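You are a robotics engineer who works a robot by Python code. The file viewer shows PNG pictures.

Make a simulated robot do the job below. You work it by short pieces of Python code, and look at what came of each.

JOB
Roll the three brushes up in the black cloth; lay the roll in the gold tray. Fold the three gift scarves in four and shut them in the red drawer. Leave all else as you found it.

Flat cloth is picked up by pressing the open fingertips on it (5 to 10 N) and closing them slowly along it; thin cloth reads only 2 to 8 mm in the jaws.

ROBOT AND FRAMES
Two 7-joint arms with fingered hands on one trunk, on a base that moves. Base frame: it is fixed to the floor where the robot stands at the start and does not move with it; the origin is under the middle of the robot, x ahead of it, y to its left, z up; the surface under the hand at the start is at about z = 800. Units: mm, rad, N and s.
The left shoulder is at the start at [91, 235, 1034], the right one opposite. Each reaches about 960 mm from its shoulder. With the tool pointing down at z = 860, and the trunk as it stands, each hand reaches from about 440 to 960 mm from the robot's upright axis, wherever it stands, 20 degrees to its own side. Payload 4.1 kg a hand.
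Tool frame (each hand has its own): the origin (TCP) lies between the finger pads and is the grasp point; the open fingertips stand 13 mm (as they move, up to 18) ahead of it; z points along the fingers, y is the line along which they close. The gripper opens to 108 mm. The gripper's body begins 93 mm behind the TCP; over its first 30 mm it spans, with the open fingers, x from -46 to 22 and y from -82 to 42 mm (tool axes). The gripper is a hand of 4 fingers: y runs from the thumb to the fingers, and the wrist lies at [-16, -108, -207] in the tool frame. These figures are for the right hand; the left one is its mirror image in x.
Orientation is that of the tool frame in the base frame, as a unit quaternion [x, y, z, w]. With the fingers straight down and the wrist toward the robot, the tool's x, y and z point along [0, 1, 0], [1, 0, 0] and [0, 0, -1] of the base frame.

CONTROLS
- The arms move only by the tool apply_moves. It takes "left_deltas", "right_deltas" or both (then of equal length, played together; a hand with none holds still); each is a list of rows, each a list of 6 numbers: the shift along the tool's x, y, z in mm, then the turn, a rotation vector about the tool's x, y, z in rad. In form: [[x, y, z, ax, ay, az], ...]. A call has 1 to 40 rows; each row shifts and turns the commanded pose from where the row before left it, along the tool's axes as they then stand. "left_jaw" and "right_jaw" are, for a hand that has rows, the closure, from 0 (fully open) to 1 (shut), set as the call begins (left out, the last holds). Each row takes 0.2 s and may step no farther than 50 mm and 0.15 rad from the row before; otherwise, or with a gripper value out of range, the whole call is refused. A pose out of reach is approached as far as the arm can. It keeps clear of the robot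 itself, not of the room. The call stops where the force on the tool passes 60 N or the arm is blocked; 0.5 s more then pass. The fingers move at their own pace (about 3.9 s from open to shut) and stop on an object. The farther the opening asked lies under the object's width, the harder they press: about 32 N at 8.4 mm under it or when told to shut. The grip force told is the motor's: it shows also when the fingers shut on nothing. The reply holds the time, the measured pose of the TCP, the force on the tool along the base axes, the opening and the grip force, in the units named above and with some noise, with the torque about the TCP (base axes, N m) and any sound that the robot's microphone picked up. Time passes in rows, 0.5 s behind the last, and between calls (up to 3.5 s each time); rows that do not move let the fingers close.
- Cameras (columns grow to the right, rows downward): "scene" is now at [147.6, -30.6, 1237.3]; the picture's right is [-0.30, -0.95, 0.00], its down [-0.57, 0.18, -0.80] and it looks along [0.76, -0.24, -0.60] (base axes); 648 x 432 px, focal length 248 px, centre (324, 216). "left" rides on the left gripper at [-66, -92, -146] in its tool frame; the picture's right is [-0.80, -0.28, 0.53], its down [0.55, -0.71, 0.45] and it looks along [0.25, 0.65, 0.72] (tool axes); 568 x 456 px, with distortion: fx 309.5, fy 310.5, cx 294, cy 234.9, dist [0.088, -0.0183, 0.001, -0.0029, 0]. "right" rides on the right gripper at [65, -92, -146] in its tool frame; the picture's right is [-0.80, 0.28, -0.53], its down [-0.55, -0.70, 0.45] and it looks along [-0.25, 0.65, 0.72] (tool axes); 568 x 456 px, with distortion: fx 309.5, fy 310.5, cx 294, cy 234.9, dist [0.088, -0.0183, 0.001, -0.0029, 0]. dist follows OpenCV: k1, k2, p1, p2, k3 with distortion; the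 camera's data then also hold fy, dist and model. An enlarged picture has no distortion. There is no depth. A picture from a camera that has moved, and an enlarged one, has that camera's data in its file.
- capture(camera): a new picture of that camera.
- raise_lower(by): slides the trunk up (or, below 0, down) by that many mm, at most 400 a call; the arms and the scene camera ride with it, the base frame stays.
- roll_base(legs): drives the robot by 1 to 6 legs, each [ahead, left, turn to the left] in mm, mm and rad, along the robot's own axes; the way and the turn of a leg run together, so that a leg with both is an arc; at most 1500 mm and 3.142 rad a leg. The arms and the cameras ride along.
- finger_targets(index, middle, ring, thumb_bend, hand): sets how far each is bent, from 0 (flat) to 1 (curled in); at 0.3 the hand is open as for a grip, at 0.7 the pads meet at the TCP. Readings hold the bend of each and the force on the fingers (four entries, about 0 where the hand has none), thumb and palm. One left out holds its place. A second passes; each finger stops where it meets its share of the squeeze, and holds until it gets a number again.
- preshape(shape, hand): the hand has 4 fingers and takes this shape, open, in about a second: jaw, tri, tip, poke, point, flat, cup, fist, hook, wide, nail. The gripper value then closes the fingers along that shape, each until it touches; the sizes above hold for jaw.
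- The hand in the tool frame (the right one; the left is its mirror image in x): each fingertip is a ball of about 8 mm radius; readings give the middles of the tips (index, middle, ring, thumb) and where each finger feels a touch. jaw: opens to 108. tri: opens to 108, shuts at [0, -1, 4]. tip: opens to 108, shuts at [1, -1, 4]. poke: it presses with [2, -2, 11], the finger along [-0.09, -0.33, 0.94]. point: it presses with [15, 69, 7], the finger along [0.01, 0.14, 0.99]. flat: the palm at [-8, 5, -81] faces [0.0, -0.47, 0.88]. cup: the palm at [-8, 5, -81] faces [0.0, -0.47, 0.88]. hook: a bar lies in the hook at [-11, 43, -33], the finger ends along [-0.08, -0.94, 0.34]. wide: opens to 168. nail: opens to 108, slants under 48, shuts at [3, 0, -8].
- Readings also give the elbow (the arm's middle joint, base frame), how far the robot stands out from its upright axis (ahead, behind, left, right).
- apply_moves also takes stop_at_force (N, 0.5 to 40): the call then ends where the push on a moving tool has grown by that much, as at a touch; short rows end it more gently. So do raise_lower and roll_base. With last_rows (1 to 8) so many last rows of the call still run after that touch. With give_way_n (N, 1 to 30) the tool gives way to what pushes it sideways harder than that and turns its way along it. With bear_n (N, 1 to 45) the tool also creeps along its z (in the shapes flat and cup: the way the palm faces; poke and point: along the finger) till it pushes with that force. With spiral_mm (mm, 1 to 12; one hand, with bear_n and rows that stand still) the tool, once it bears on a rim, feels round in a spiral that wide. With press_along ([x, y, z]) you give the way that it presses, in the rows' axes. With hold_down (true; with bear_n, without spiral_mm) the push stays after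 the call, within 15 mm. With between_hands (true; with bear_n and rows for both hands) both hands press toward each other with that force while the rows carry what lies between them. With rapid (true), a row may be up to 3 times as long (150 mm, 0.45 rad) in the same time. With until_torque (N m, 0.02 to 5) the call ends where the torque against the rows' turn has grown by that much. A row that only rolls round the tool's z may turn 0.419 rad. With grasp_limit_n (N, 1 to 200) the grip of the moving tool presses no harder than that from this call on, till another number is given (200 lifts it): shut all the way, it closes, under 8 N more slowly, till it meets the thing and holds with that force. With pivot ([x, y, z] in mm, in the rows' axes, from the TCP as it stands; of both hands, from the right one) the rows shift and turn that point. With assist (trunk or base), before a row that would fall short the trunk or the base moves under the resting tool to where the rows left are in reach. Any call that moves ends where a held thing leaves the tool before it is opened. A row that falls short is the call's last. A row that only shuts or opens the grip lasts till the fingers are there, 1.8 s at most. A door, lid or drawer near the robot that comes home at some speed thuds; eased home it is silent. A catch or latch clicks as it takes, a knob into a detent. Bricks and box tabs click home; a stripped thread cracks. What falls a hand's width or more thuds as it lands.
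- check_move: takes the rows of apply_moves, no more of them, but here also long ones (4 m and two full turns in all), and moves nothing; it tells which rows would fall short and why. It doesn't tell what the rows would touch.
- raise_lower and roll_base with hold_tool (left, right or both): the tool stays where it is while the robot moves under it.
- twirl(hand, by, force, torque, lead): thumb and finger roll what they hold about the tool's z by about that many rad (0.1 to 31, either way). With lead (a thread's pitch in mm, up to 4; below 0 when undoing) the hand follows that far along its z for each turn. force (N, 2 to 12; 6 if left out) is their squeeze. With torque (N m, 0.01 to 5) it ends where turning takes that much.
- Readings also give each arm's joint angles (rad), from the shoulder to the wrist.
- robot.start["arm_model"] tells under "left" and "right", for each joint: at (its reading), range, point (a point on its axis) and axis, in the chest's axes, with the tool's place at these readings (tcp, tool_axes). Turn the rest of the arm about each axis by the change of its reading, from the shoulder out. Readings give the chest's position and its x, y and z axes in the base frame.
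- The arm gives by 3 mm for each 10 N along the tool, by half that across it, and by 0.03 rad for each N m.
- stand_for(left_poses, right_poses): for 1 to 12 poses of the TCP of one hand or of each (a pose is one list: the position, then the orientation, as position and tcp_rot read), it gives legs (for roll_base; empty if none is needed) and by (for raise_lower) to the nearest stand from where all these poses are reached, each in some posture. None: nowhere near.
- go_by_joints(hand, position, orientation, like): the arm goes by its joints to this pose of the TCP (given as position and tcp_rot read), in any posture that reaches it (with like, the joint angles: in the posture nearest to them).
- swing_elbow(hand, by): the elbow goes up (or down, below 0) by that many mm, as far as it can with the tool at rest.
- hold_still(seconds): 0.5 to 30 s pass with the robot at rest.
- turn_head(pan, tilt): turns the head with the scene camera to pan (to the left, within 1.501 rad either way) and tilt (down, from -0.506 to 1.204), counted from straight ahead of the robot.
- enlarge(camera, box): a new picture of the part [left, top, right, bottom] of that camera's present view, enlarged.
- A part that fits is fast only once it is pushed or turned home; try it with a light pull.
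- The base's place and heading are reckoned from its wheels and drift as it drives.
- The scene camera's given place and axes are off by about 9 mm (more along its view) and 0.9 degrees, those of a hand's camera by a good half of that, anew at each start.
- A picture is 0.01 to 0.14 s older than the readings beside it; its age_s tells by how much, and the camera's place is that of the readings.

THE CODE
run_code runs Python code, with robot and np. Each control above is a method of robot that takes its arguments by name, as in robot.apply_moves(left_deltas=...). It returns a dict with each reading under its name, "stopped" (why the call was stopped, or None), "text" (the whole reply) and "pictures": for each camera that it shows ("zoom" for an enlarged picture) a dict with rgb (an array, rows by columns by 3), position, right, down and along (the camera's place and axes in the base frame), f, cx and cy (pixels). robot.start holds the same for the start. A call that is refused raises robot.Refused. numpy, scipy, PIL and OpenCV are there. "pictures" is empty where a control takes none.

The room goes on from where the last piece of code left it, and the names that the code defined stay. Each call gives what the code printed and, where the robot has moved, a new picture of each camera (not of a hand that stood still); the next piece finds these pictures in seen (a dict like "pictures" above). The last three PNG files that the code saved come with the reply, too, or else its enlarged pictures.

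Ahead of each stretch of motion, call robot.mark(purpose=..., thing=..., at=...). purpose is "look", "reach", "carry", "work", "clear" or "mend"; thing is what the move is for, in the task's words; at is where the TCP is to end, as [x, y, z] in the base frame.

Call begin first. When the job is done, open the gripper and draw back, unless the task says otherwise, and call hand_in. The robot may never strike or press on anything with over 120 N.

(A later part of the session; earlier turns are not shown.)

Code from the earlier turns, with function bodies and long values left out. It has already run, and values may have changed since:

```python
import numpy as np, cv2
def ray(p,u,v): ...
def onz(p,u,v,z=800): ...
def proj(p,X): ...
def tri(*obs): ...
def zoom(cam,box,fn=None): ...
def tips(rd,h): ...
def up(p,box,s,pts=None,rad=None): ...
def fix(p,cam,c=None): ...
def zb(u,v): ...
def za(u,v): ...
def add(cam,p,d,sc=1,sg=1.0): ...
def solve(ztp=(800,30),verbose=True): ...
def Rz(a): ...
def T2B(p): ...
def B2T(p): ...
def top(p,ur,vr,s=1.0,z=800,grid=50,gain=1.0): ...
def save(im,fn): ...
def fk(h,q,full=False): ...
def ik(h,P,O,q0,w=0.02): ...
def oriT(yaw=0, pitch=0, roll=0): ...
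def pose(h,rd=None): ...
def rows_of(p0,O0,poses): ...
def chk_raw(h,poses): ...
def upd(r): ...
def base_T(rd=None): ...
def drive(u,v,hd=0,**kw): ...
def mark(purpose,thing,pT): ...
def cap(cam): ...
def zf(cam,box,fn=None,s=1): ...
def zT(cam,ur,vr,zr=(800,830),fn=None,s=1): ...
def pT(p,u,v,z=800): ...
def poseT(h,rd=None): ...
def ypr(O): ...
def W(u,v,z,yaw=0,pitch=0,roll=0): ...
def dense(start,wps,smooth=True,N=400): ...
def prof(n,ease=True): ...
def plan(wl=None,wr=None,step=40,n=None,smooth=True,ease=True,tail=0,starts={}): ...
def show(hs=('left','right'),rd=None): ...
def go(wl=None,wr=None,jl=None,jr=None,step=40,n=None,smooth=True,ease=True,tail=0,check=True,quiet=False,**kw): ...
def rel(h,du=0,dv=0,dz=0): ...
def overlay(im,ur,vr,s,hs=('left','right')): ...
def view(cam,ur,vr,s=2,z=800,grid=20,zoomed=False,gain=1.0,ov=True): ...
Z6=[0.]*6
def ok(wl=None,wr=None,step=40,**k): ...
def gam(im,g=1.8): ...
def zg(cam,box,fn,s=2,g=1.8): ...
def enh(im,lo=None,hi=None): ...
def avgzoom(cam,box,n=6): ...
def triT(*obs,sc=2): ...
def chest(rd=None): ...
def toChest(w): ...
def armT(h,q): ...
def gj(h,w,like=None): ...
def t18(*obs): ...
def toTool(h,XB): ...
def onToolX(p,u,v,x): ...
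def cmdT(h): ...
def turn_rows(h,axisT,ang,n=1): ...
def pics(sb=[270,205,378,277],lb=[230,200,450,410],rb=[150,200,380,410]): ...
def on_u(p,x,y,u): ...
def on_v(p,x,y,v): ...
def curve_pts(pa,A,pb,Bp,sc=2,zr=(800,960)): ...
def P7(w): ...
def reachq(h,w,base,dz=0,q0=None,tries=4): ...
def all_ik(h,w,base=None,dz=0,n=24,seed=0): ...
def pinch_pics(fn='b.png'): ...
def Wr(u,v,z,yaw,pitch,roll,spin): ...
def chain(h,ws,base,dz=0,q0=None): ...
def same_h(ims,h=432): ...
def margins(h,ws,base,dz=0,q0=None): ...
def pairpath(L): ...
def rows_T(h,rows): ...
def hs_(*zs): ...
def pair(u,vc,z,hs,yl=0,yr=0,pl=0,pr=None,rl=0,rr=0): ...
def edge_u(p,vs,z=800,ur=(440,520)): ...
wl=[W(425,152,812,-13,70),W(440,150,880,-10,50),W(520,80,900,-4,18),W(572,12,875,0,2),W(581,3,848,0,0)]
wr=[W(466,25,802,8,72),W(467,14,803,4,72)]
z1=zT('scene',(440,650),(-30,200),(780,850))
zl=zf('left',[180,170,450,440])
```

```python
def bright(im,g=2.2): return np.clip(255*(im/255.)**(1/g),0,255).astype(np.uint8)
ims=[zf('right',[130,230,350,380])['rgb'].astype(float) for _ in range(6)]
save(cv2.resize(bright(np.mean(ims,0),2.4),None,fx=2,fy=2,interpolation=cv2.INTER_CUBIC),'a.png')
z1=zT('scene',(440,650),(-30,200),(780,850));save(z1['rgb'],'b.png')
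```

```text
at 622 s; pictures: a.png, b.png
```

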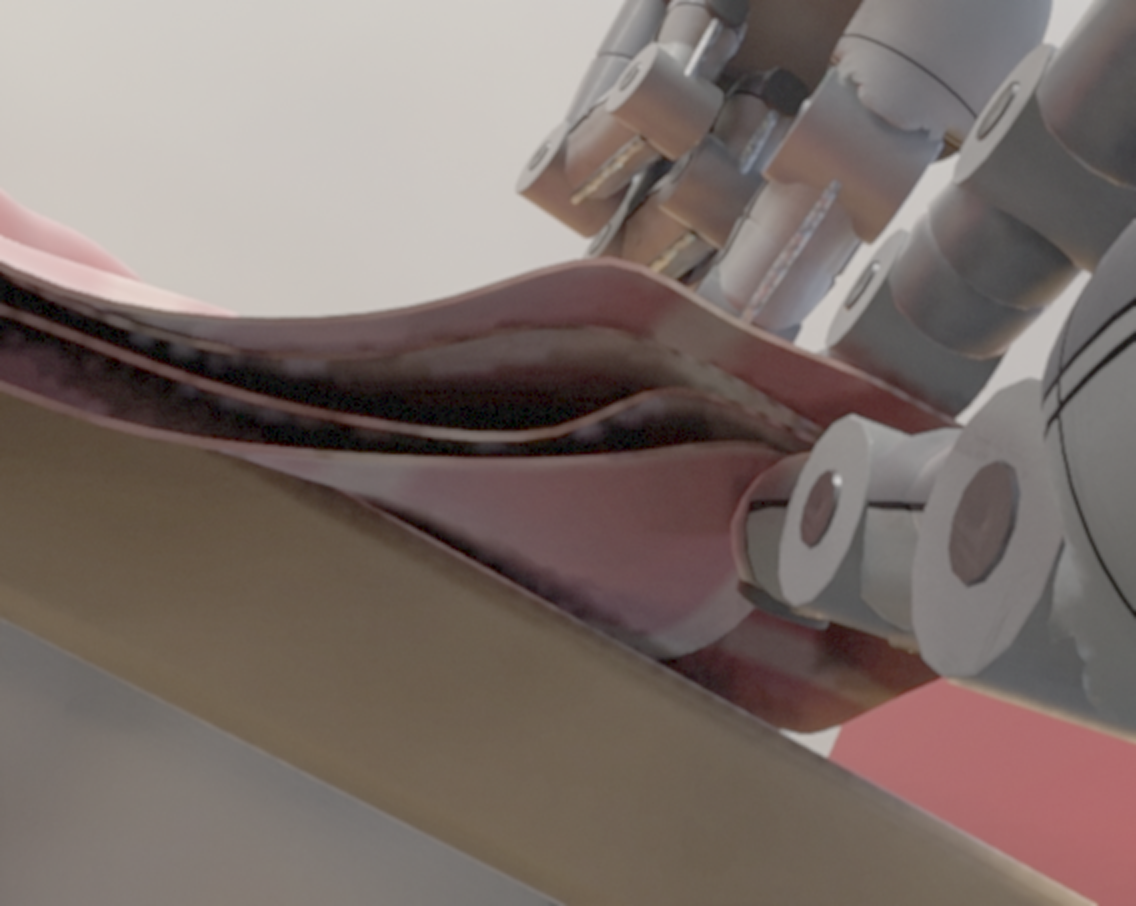

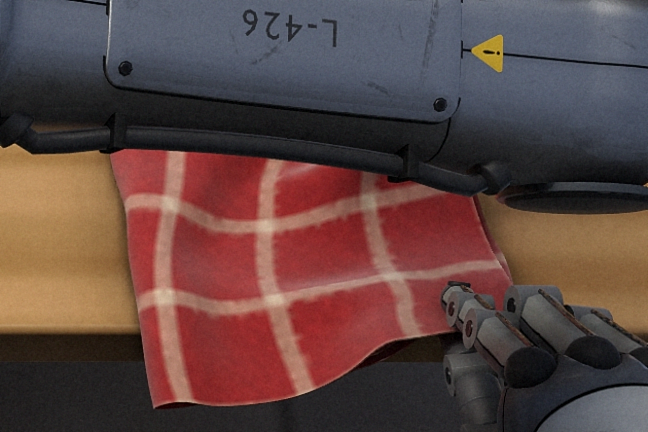

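```python
r=go([W(582,52,868,0,0)],[Wr(468,45,858,4,72,0,-15)],step=12)
ims=[zf('right',[60,200,380,440])['rgb'].astype(float) for _ in range(3)]
save(bright(np.mean(ims,0),2.0),'a.png')
z1=zT('scene',(440,650),(-30,200),(780,850));save(z1['rgb'],'b.png')
```

```text
left [582.1  51.8 868.4] ypr [0.1 0.2 0. ] F [-0.3 -1.   1.2] gap 0.0 grip 24.8 ff [0.0, 0.0, 0.1, 0.0, 0.0, 0.0] tipz [865.3 931.1 939.  863.8]
right [468.3  45.1 858.2] ypr [ 44.6  66.7 -37.8] F [-3.  -1.7  0.5] gap 0.0 grip 25.9 ff [0.1, 0.0, 0.0, 0.0, 0.1, 0.1] tipz [861.8 877.1 883.4 847.8]
at 625 s; pictures: scene, right, left, a.png, b.png
```

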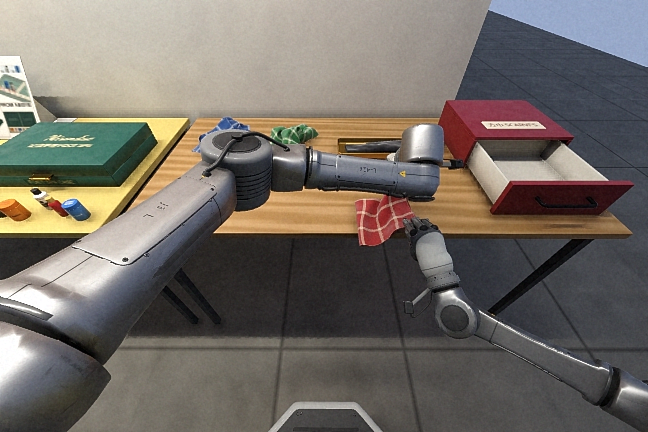

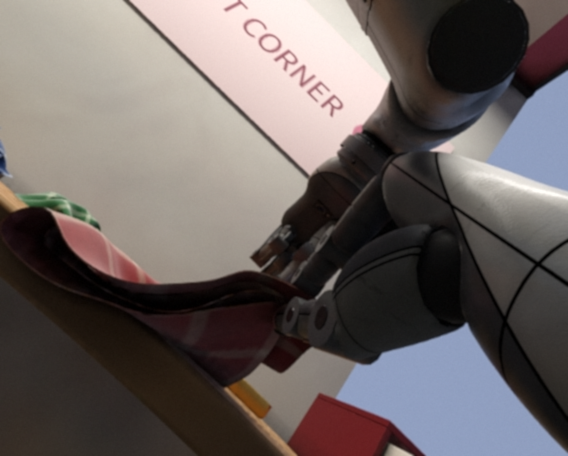

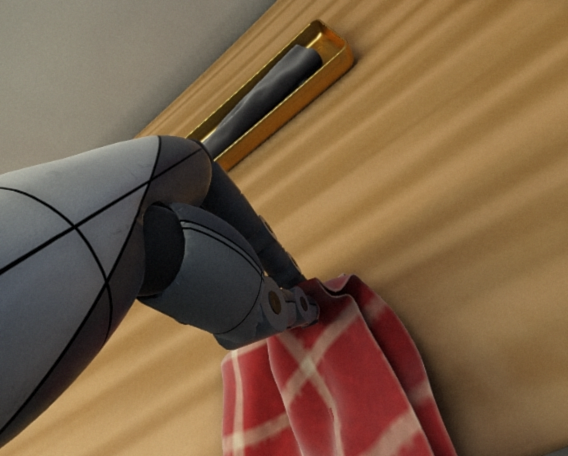

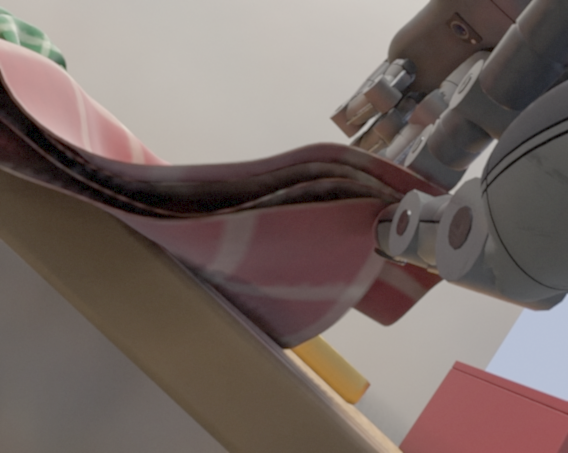

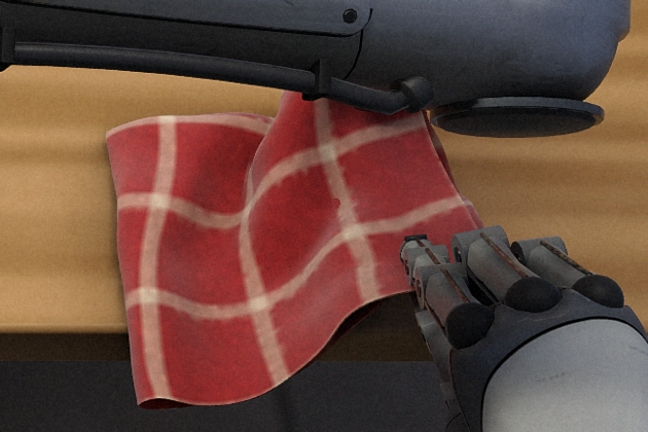

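```python
r=go(None,[Wr(470,44,850,4,72,0,5)],step=12,quiet=True)
r=upd(robot.apply_moves(right_deltas=[Z6]*2,right_jaw=.87));show(['right'])
ims=[zf('right',[60,200,380,440])['rgb'].astype(float) for _ in range(3)]
save(bright(np.mean(ims,0),2.0),'a.png')
z1=zT('scene',(440,650),(-30,200),(780,850));save(z1['rgb'],'b.png')
```

```text
right [470.2  44.  849.9] ypr [-11.6  71.7  14.5] F [-1.4 -2.5  1.3] gap 15.0 grip 0.1 ff [0.0, 0.0, 0.0, 0.0, 0.1, 0.0] tipz [862.4 860.3 858.7 833.4]
at 634 s; pictures: scene, right, a.png, b.png
```

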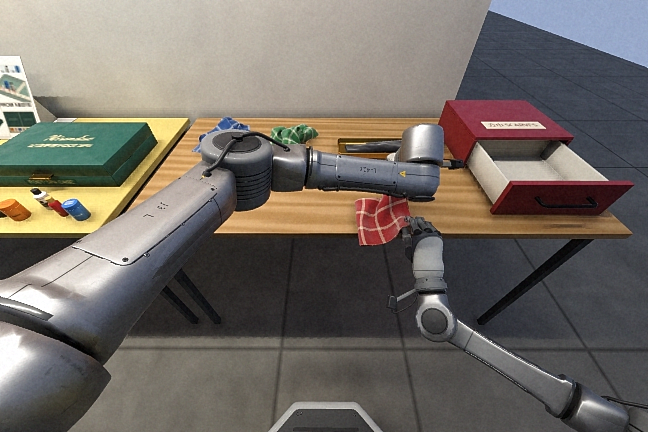

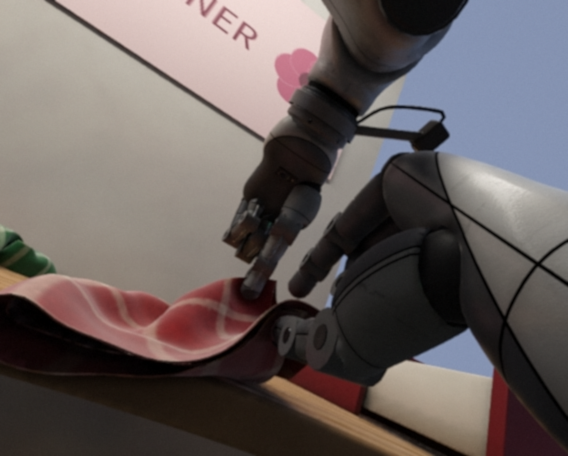

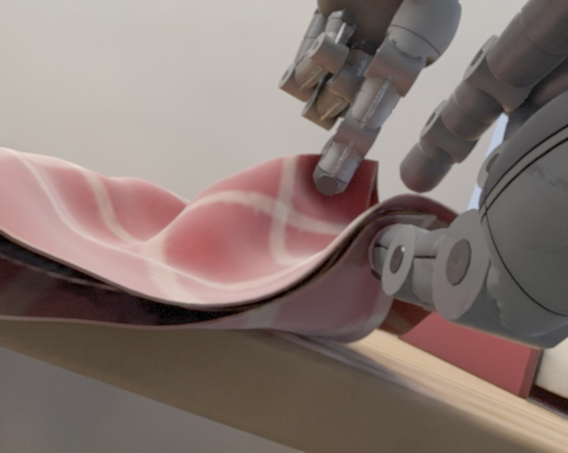

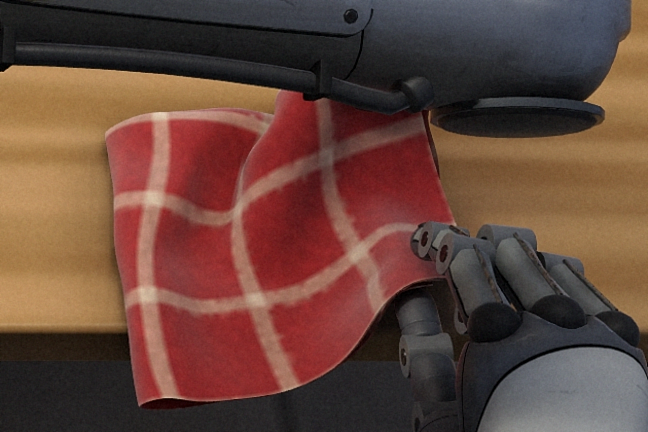

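```python
wl=[W(588,72,880,0,0),W(598,68,858,0,0),W(600,57,826,0,0)]
wr=[Wr(469,36,835,4,72,0,3),Wr(468,26,815,4,72,0,0),W(467,22,804,4,72)]
r=go(wl,wr,step=10)
pinch_pics('a.png')
z1=zT('scene',(440,650),(-30,200),(780,850));save(z1['rgb'],'b.png')
```

```text
left [600.2  56.8 825.4] ypr [-0.4  0.  -0.3] F [-0.1  0.6  0.8] gap 0.0 grip 24.7 ff [0.0, 0.0, 0.1, 0.1, 0.0, 0.1] tipz [822.3 888.  895.8 820.8]
right [467.2  22.4 804.4] ypr [ 3.5 71.5  0.7] F [-2.5 -2.9  1.5] gap 15.0 grip 0.1 ff [0.0, 0.1, 0.1, 0.1, 0.1, 0.0] tipz [816.8 816.2 816.  787.9]
at 636 s; pictures: scene, right, left, a.png, b.png
```

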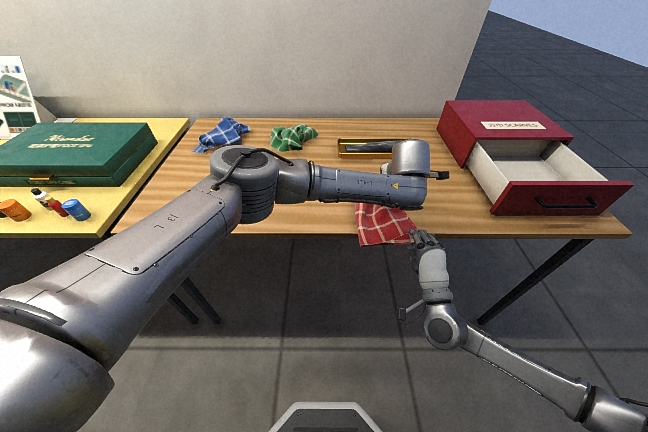

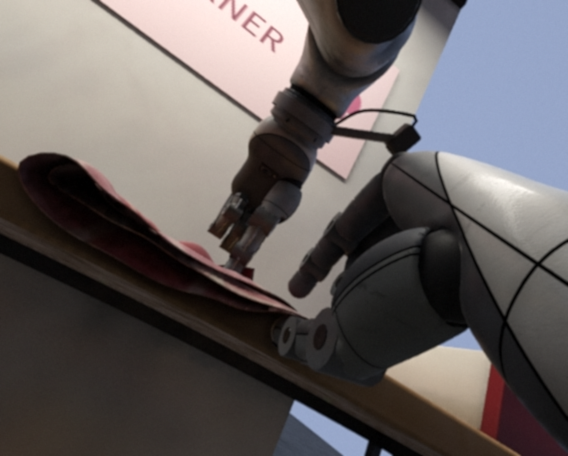

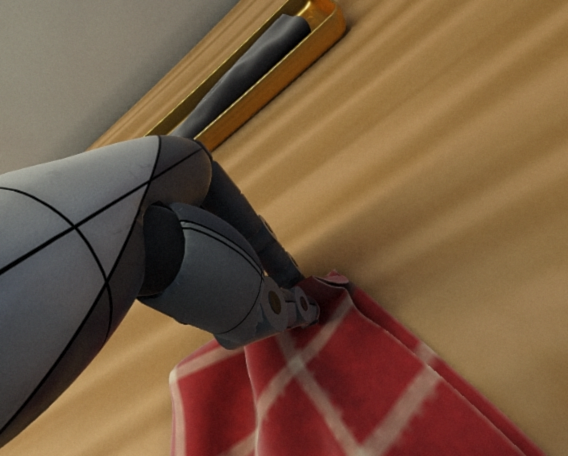

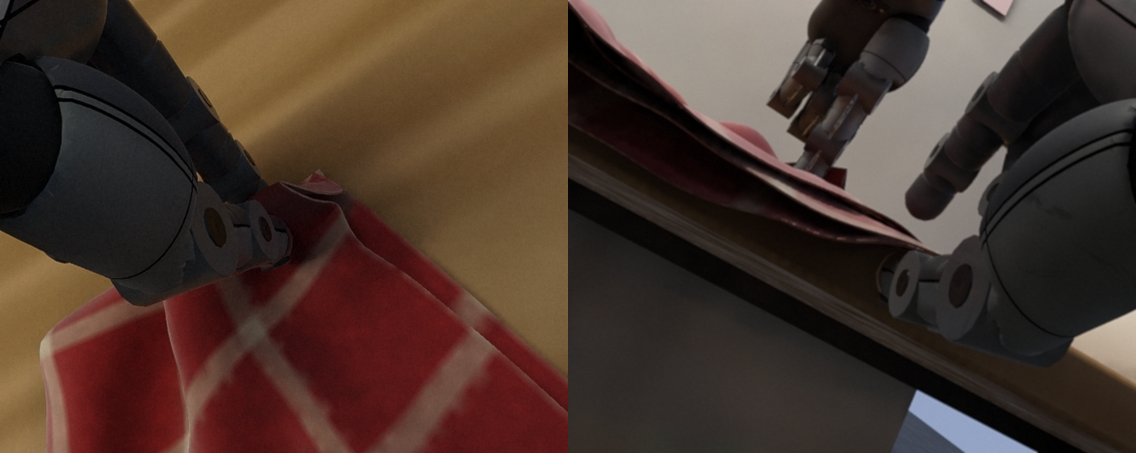

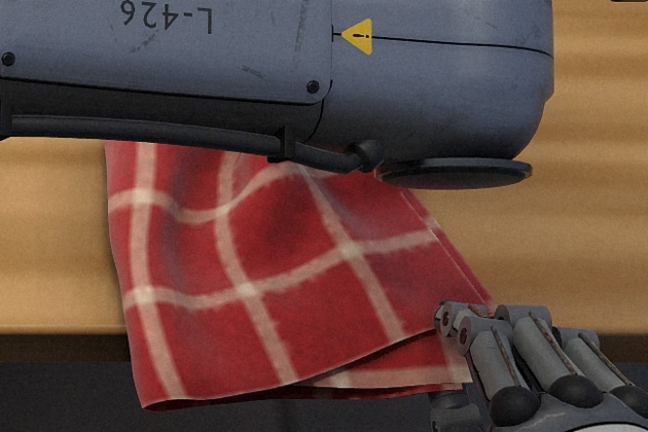

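```python
mark('clear','red scarf',(560,200,900))
r=go([W(595,57,823,0,0)],None,n=2,ease=False,quiet=True)
r=upd(robot.apply_moves(left_deltas=[Z6]*2,left_jaw=.76))
r=go([W(597,58,860,0,0),W(580,150,890,-4,10),W(530,250,890,-8,28)],None,step=35)
z1=zT('scene',(440,650),(-30,200),(780,850));save(z1['rgb'],'a.png')
save(view('scene',(420,660),(-40,220),s=3,zoomed=True,z=810),'b.png')
```

```text
left [529.2 250.4 890.3] ypr [-8.2 28.1 -0.1] F [1.2 1.3 0.7] gap 28.2 grip 0.1 ff [0.0, 0.0, 0.1, 0.0, 0.1, 0.0] tipz [896.6 933.9 939.4 878.2]
at 641 s; pictures: scene, left, a.png, b.png
```

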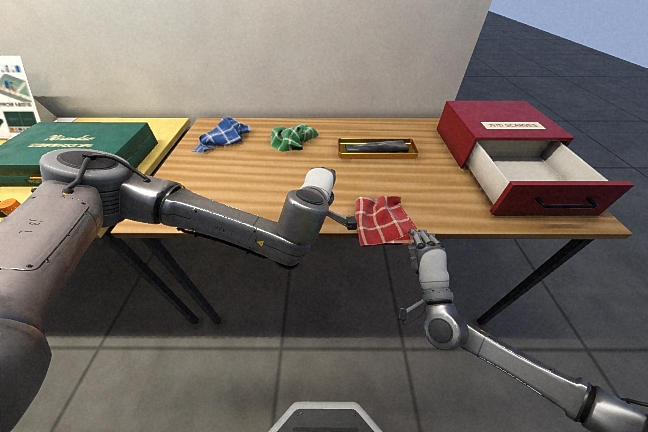

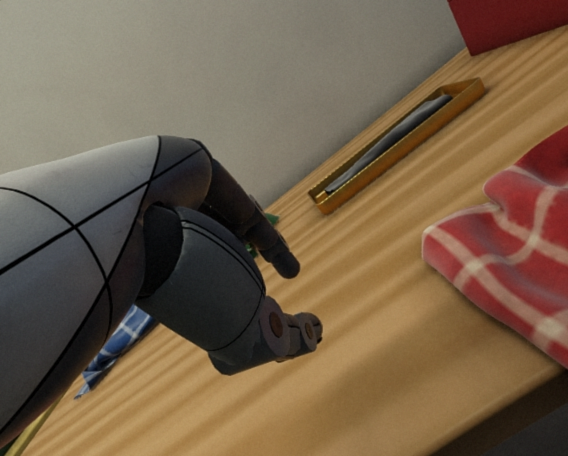

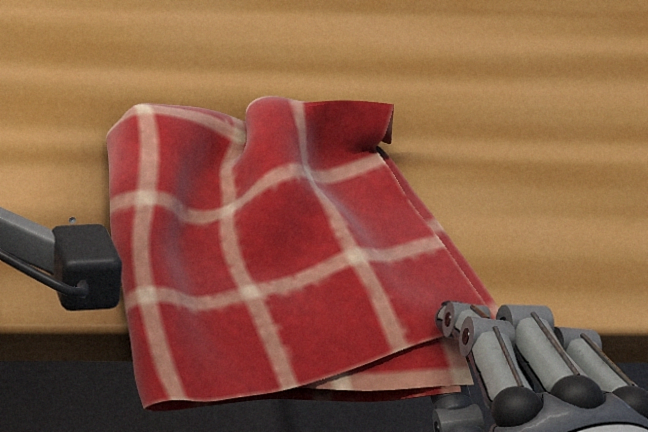

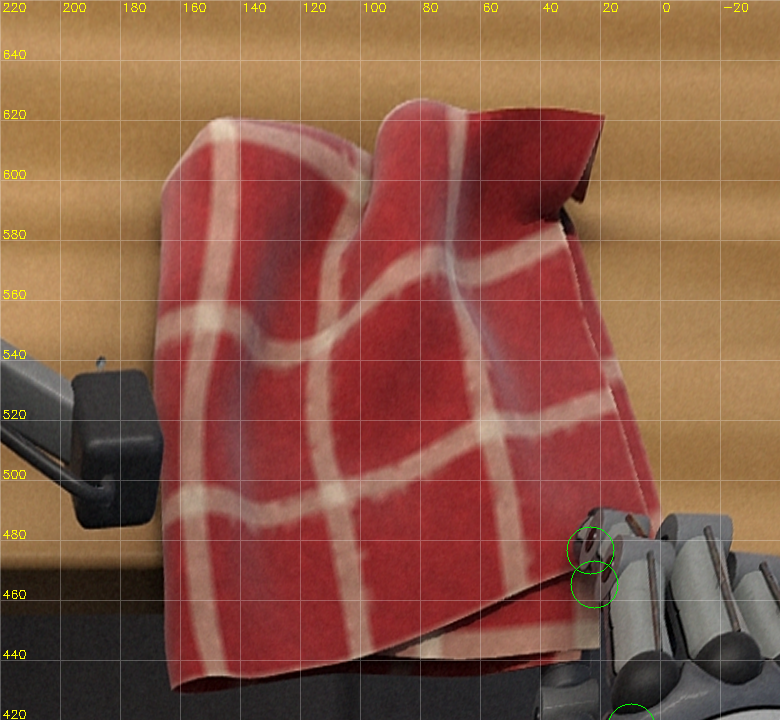

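```python
mark('mend','red scarf',(437,24,803))
r=go(None,[W(463,24,803,4,72)],jr=1,n=2,ease=False,tail=4,grasp_limit_n=25)
r=go(None,[W(433,27,800,4,72)],step=10)
r=upd(robot.apply_moves(right_deltas=[Z6]*2,right_jaw=.70))
r=go(None,[W(405,25,795,4,72),W(400,24,812,4,72)],step=15)
z1=zT('scene',(420,650),(-30,200),(760,850));b_=zf('right',[20,140,360,440]);save(hs_(z1,b_),'a.png')
save(view('scene',(400,660),(-40,220),s=3,zoomed=True,z=810),'b.png')
```

```text
right [462.7  24.1 803. ] ypr [ 3.1 72.   0.7] F [-4.6 -4.6  0.8] gap 0.0 grip 24.7 ff [0.0, 0.0, 0.1, 0.1, 0.0, 0.0] tipz [804.9 816.4 813.7 792.7]
right [433.1  26.9 799.7] ypr [ 4.8 72.3 -0.7] F [-2.2 -2.7  2.7] gap 0.0 grip 25.4 ff [0.1, 0.0, 0.1, 0.0, 0.0, 0.0] tipz [801.8 816.8 816.8 791.1]
right [400.2  24.5 811.6] ypr [ 4.1 72.  -0.5] F [-2.4 -2.3  2.6] gap 33.9 grip 0.0 ff [0.0, 0.0, 0.1, 0.0, 0.0, 0.0] tipz [833.3 822.8 822.4 787. ]
at 647 s; pictures: scene, right, a.png, b.png
```

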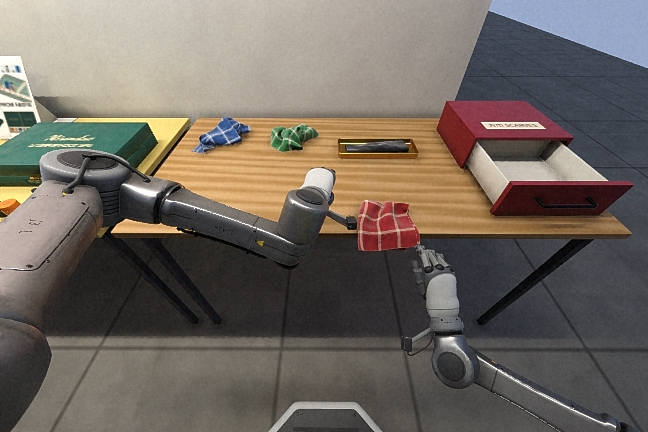

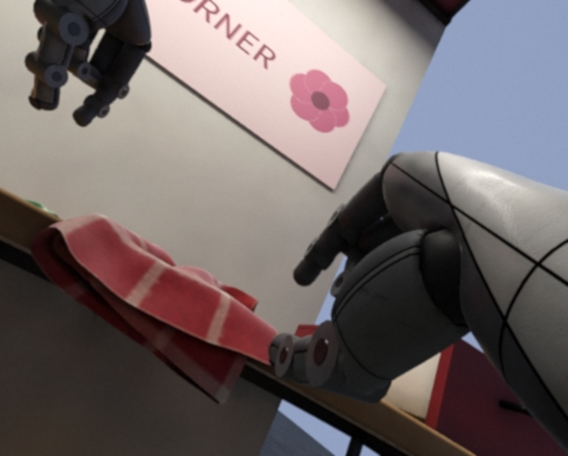

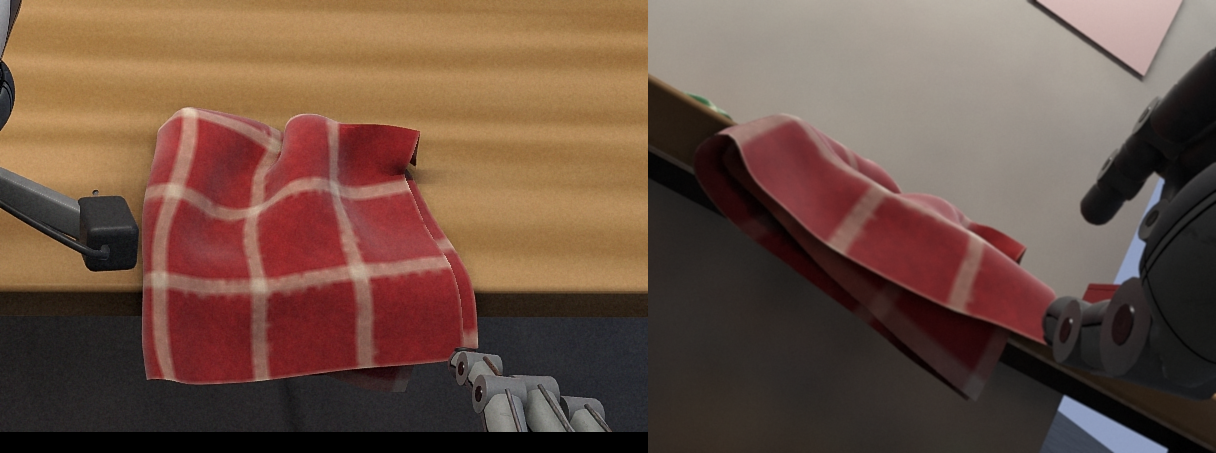

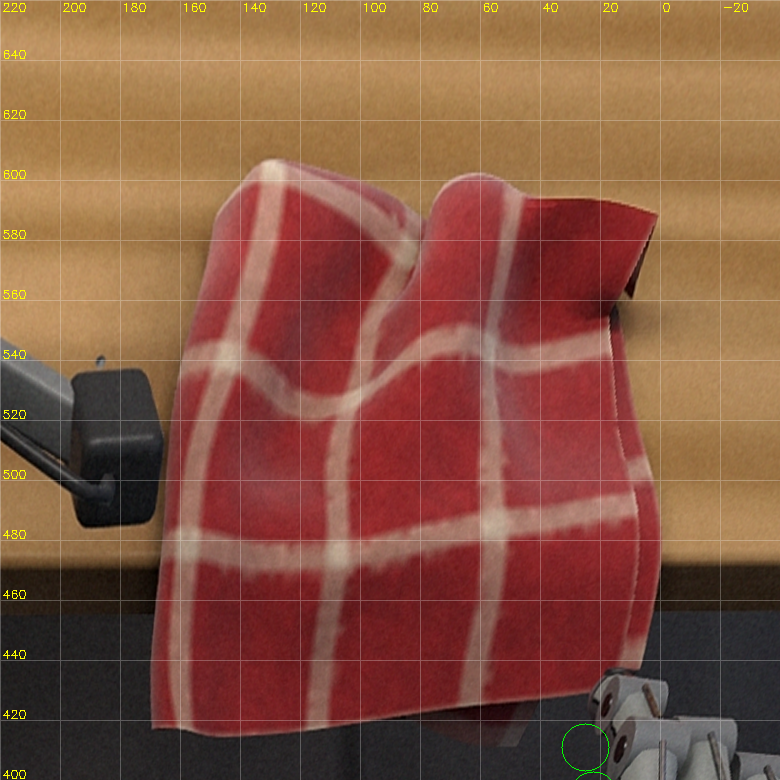

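```python
print('crest end',triT((z1,418,131),(b_,377,248),sc=1))
print('low corner',triT((z1,404,391),(b_,328,399),sc=1))
print('top stripe edge',triT((z1,368,367),(b_,306,309),sc=1))
print('top corner?',[np.round(pT(z1,462,356,z),0) for z in (780,790,795)],[np.round(pT(z1,477,346,z),0) for z in (780,790,795)])
print('pleat base',np.round(pT(z1,405,172,808)),np.round(pT(z1,416,164,815)),'crest',np.round(pT(z1,340,124,832)))
```

```text
crest end (array([567.9,  11.1, 829.9]), [0.2, 0.2])
low corner (array([456.8,  22.2, 745.1]), [0.5, 0.5])
top stripe edge (array([452.5,  49.2, 772.4]), [0.5, 0.5])
top corner? [array([454.,   2., 780.]), array([447.,   7., 790.]), array([443.,   9., 795.])] [array([461.,  -7., 780.]), array([453.,  -3., 790.]), array([450.,  -0., 795.])]
pleat base [558.  15. 808.] [558.  11. 815.] crest [571.  53. 832.]
at 647 s; pictures: none, as the robot has not moved
```

```python
wl=[W(560,170,900,-4,14),W(570,70,880,0,2),W(568,36,855,0,0),W(567,35,822,0,0)]
wr=[W(425,13,793,2,72),W(467,12,792,0,72),W(467,12,806,0,72),W(466,12,824,0,72)]
print(ok(wl,wr))
r=go(wl,wr,jl=.68,step=25)
pinch_pics('a.png')
```

```text
(True, 'every row is in reach')
left [567.6  34.5 821.9] ypr [ 0.2 -0.1 -0.2] F [ 0.2 -0.5  1.3] gap 34.5 grip 0.1 ff [0.0, 0.0, 0.1, 0.1, 0.0, 0.0] tipz [818.1 873.3 882.1 818.6]
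right [466.4  11.5 824.9] ypr [-0.7 72.1  1. ] F [-4.9 -3.1  1.3] gap 33.9 grip 0.0 ff [0.1, 0.1, 0.1, 0.0, 0.0, 0.0] tipz [846.6 836.  835.4 800.3]
at 650 s; pictures: scene, right, left, a.png
```

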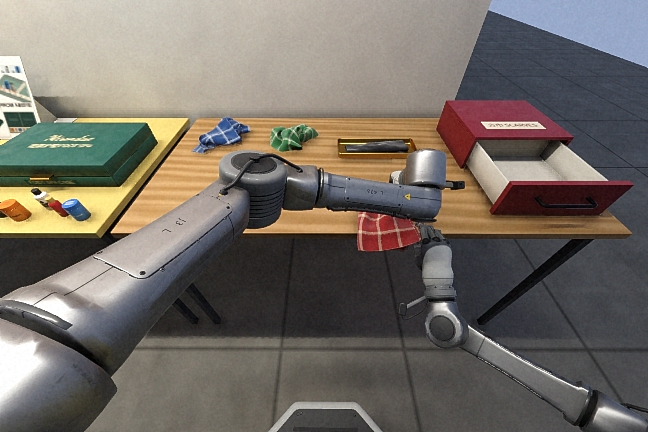

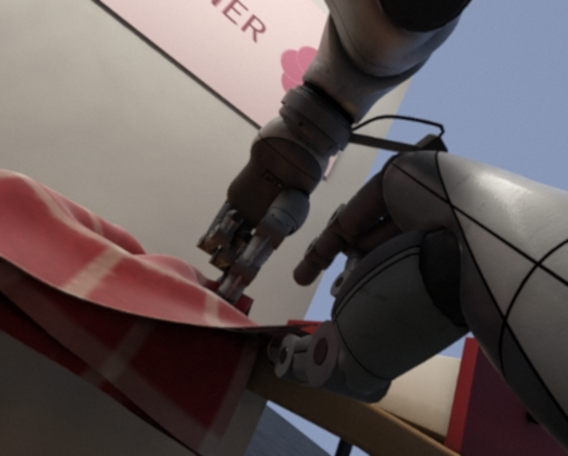

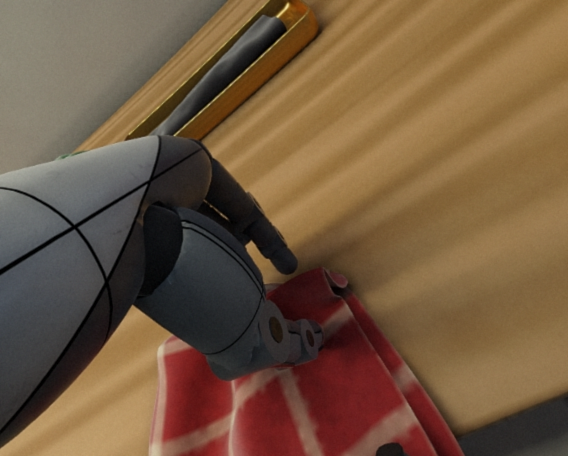

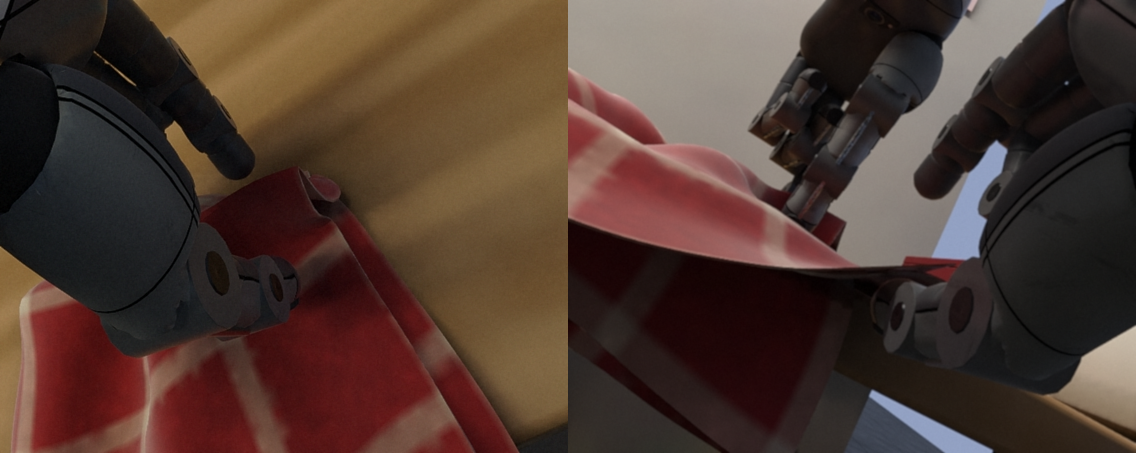

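```python
r=go([W(567,35,822,0,0)],[W(462,12,817,0,72)],jl=1,jr=1,n=6,ease=False,tail=4,grasp_limit_n=25)
wl=[W(569,48,850,0,0),W(572,85,895,0,0,-8),W(574,135,925,0,0,-15)]
wr=[Wr(462,27,845,0,72,0,-12),Wr(463,68,892,0,72,0,-30),Wr(464,125,925,0,72,0,-45)]
print(ok(wl,wr))
r=go(wl[:1],wr[:1],step=14)
pinch_pics('a.png')
```

```text
left [567.7  35.4 822.1] ypr [ 0.2 -0.1 -0.2] F [-0.4 -0.5  0.9] gap 0.0 grip 25.4 ff [0.1, 0.0, 0.0, 0.0, 0.1, 0.1] tipz [817.4 875.8 885.6 818. ]
right [461.9  12.  816.5] ypr [ 0.4 72.1 -0.7] F [-2.4 -3.   2.1] gap 0.0 grip 25.0 ff [0.0, 0.0, 0.0, 0.0, 0.0, 0.0] tipz [818.7 830.3 829.2 805.5]
(True, 'every row is in reach')
left [569.   47.8 850.2] ypr [-0.1  0.1  0.2] F [-0.4 -0.3 -0.5] gap 0.0 grip 24.9 ff [0.0, 0.1, 0.0, 0.0, 0.0, 0.0] tipz [845.5 914.2 921.4 846.1]
right [461.9  26.8 844.7] ypr [ 33.7  68.2 -31.8] F [-3.  -2.9  2.2] gap 0.0 grip 24.9 ff [0.0, 0.0, 0.0, 0.0, 0.0, 0.0] tipz [846.4 863.6 868.5 833.8]
at 655 s; pictures: scene, right, left, a.png
```

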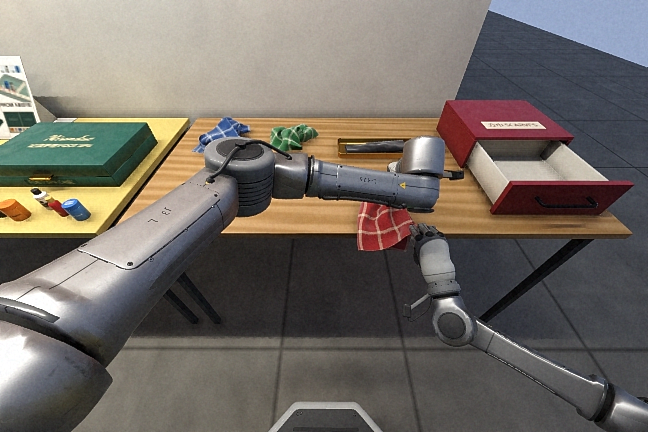

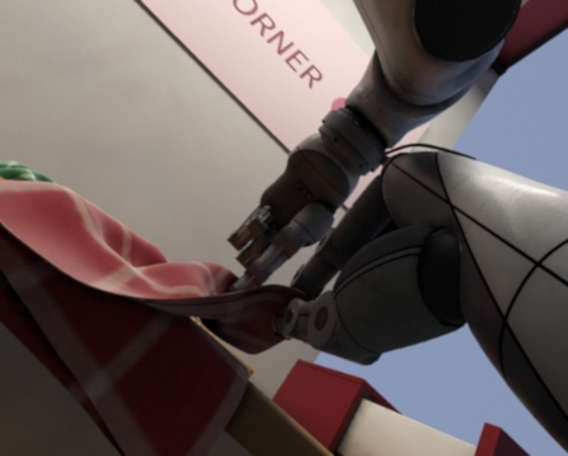

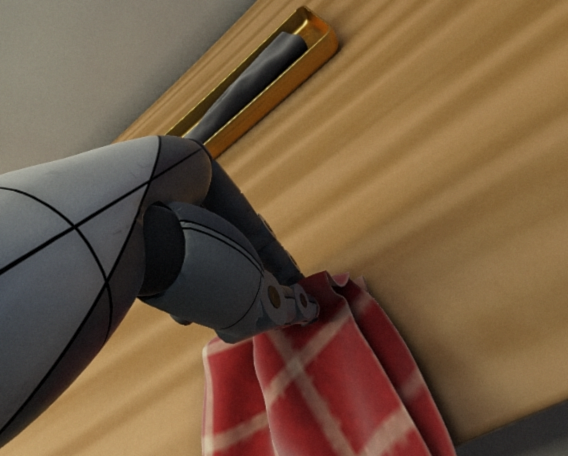

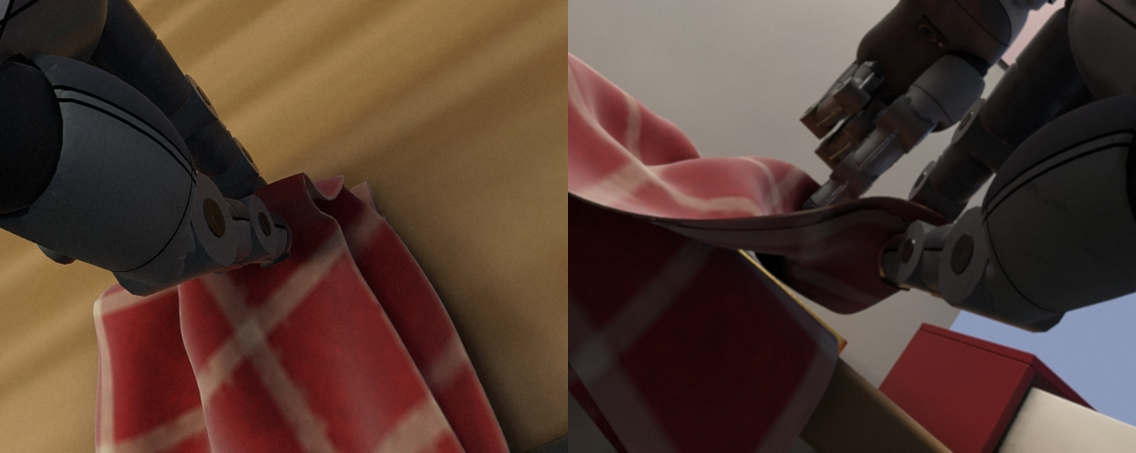

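```python
r=go(wl[1:],wr[1:],step=16,tail=1)
z1=zT('scene',(420,650),(-30,220),(740,930));save(z1['rgb'],'a.png')
```

```text
left [573.4 134.6 925.3] ypr [ -0.4   0.1 -15.1] F [-0.2 -1.2  0.6] gap 0.0 grip 24.8 ff [0.0, 0.0, 0.0, 0.0, 0.0, 0.0] tipz [921.5 984.8 986.7 921.5]
right [464.  125.8 925. ] ypr [ 73.5  42.4 -65.6] F [-2.2 -2.   0.5] gap 0.0 grip 24.6 ff [0.0, 0.1, 0.0, 0.1, 0.0, 0.1] tipz [925.  948.3 961.7 916.5]
at 659 s; pictures: scene, right, left, a.png
```

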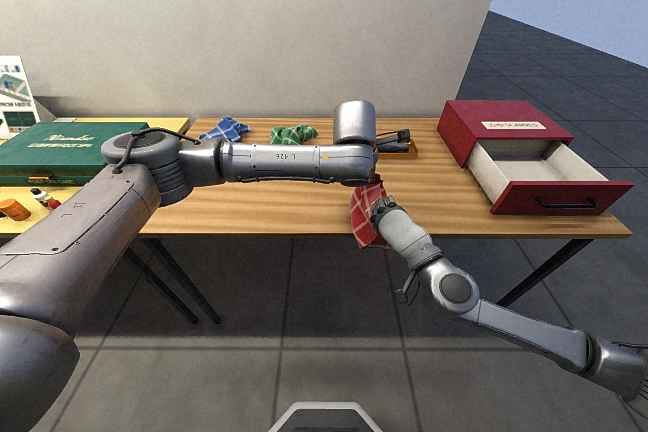

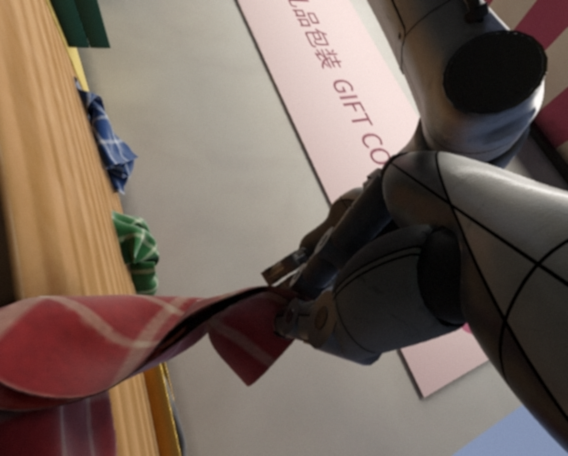

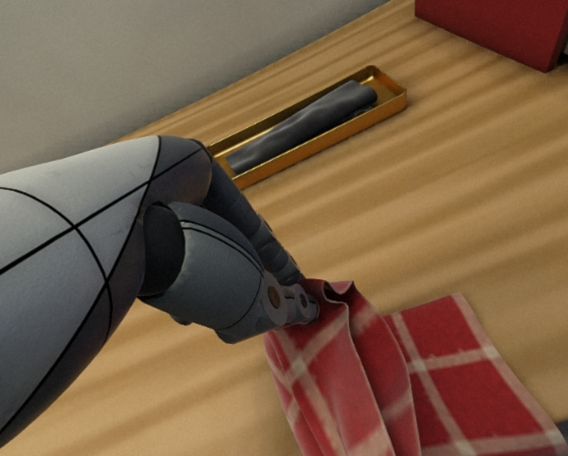

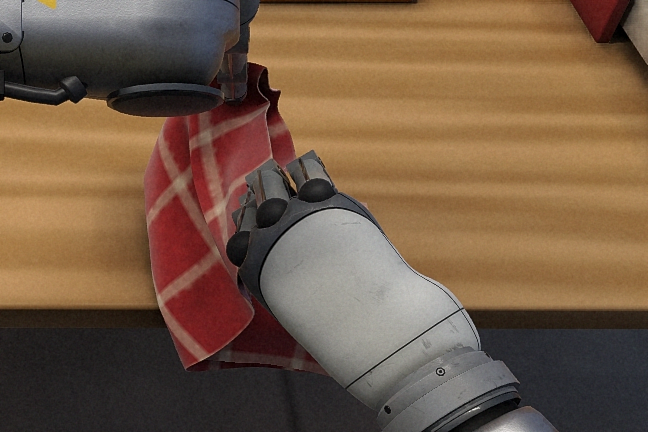

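```python
zl=zf('left',[350,260,568,456]);save(zl['rgb'],'a.png')
pl=cap('left')
for nm,x,y,z in (('far corner',462,293,812),('stripe x edge',497,353,805),('edge near',553,422,805),('far edge',392,312,812)): print(nm,np.round(pT(pl,x,y,z)))
print('crease',[np.round(pT(z1,x,y,z)) for x,y,z in ((145,190,825),(152,280,820),(185,370,775))])
```

```text
far corner [576.  17. 812.]
stripe x edge [529.  23. 805.]
edge near [484.  22. 805.]
far edge [585.  75. 812.]
crease [array([569., 183., 825.]), array([488., 183., 820.]), array([447., 160., 775.])]
at 659 s; pictures: a.png
```

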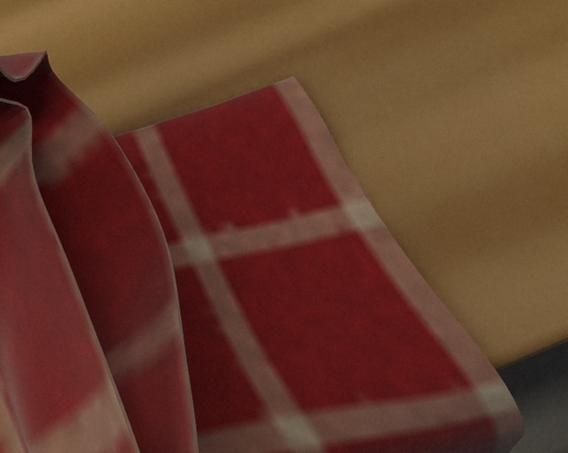

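```python
wl=[W(567,98,897,0,0,-10),W(562,60,853,0,0,-4),W(559,44,826,0,0,0)]
wr=[Wr(460,88,894,0,72,0,-30),Wr(456,49,846,0,72,0,-12),W(454,33,808,0,72)]
r=go(wl,wr,step=16,tail=1)
z1=zT('scene',(420,650),(-30,220),(740,850));save(z1['rgb'],'a.png');pinch_pics('b.png')
```

```text
left [560.   44.6 825.4] ypr [ 0.2 -0.2  0.1] F [ 0.6 -0.9  0.5] gap 0.0 grip 24.7 ff [0.0, 0.1, 0.0, 0.0, 0.2, 0.0] tipz [820.7 889.4 896.6 821.3]
right [453.3  32.7 808.6] ypr [ 1.  72.  -1.4] F [-2.6 -3.3  1.3] gap 0.0 grip 25.6 ff [0.1, 0.0, 0.0, 0.0, 0.0, 0.0] tipz [810.8 825.4 826.9 797.6]
at 664 s; pictures: scene, right, left, a.png, b.png
```

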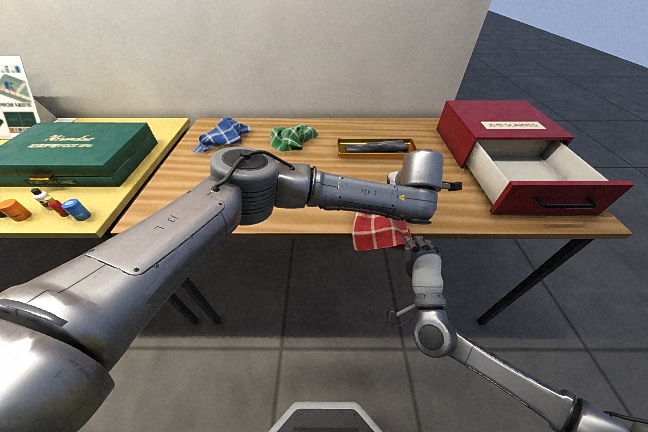

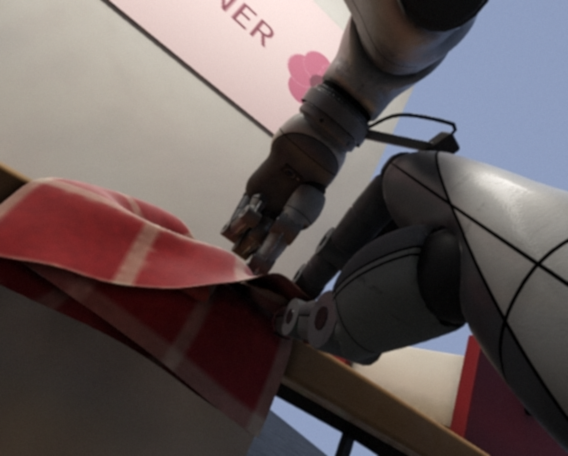

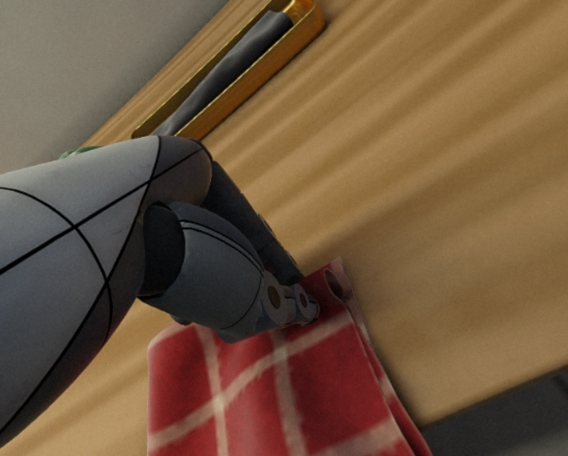

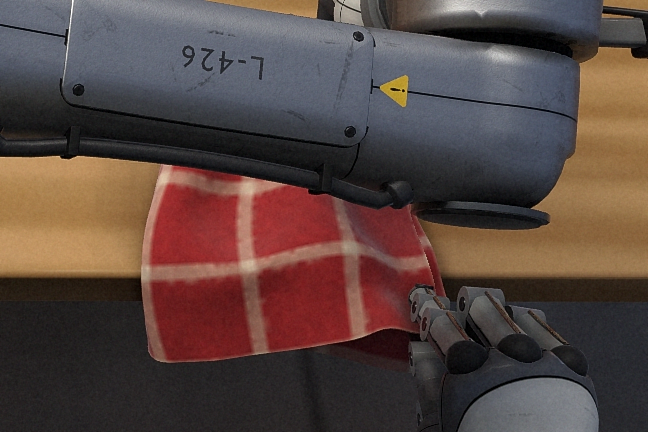

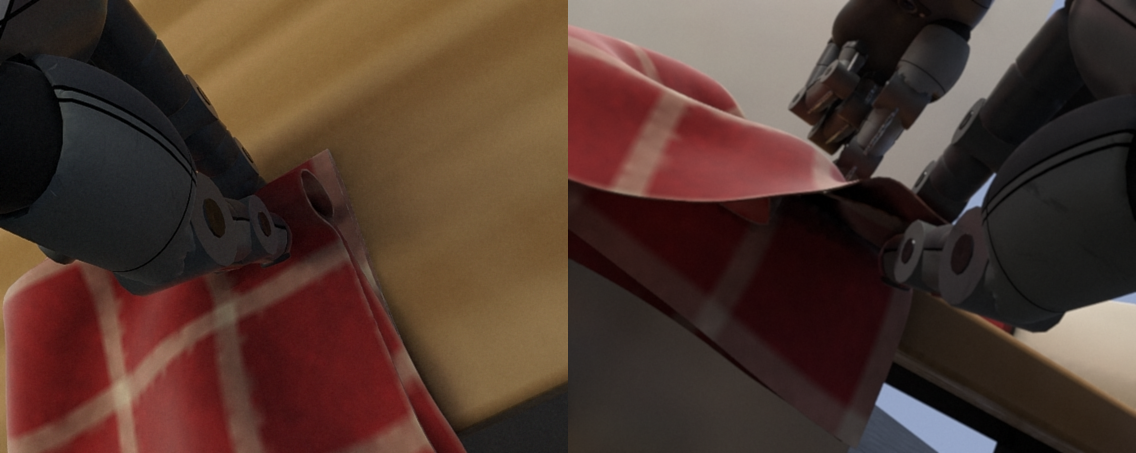

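```python
mark('reach','red scarf',(445,38,803))
r=upd(robot.apply_moves(right_deltas=[Z6]*3,right_jaw=.29))
r=go(None,[W(425,30,805,6,72),W(410,26,792,12,72),W(415,26,778,14,72)],step=10,tail=1)
z1=zT('scene',(420,560),(-10,220),(730,830));b_=zf('right',[0,140,360,456]);save(hs_(z1,b_),'a.png')
print(np.round(B2T(tips(r,'right')),1))
```

```text
right [414.7  25.5 777.8] ypr [12.4 72.1  1.6] F [-2.3 -1.4  1.4] gap 78.3 grip 0.2 ff [0.0, 0.0, 0.1, 0.0, 0.0, 0.0] tipz [820.  789.4 788.1 733.1]
[[433.1  29.8 820. ]
 [368.6   4.2 789.4]
 [363.2 -15.1 788.1]
 [405.   18.7 733.1]]
at 669 s; pictures: scene, right, a.png
```

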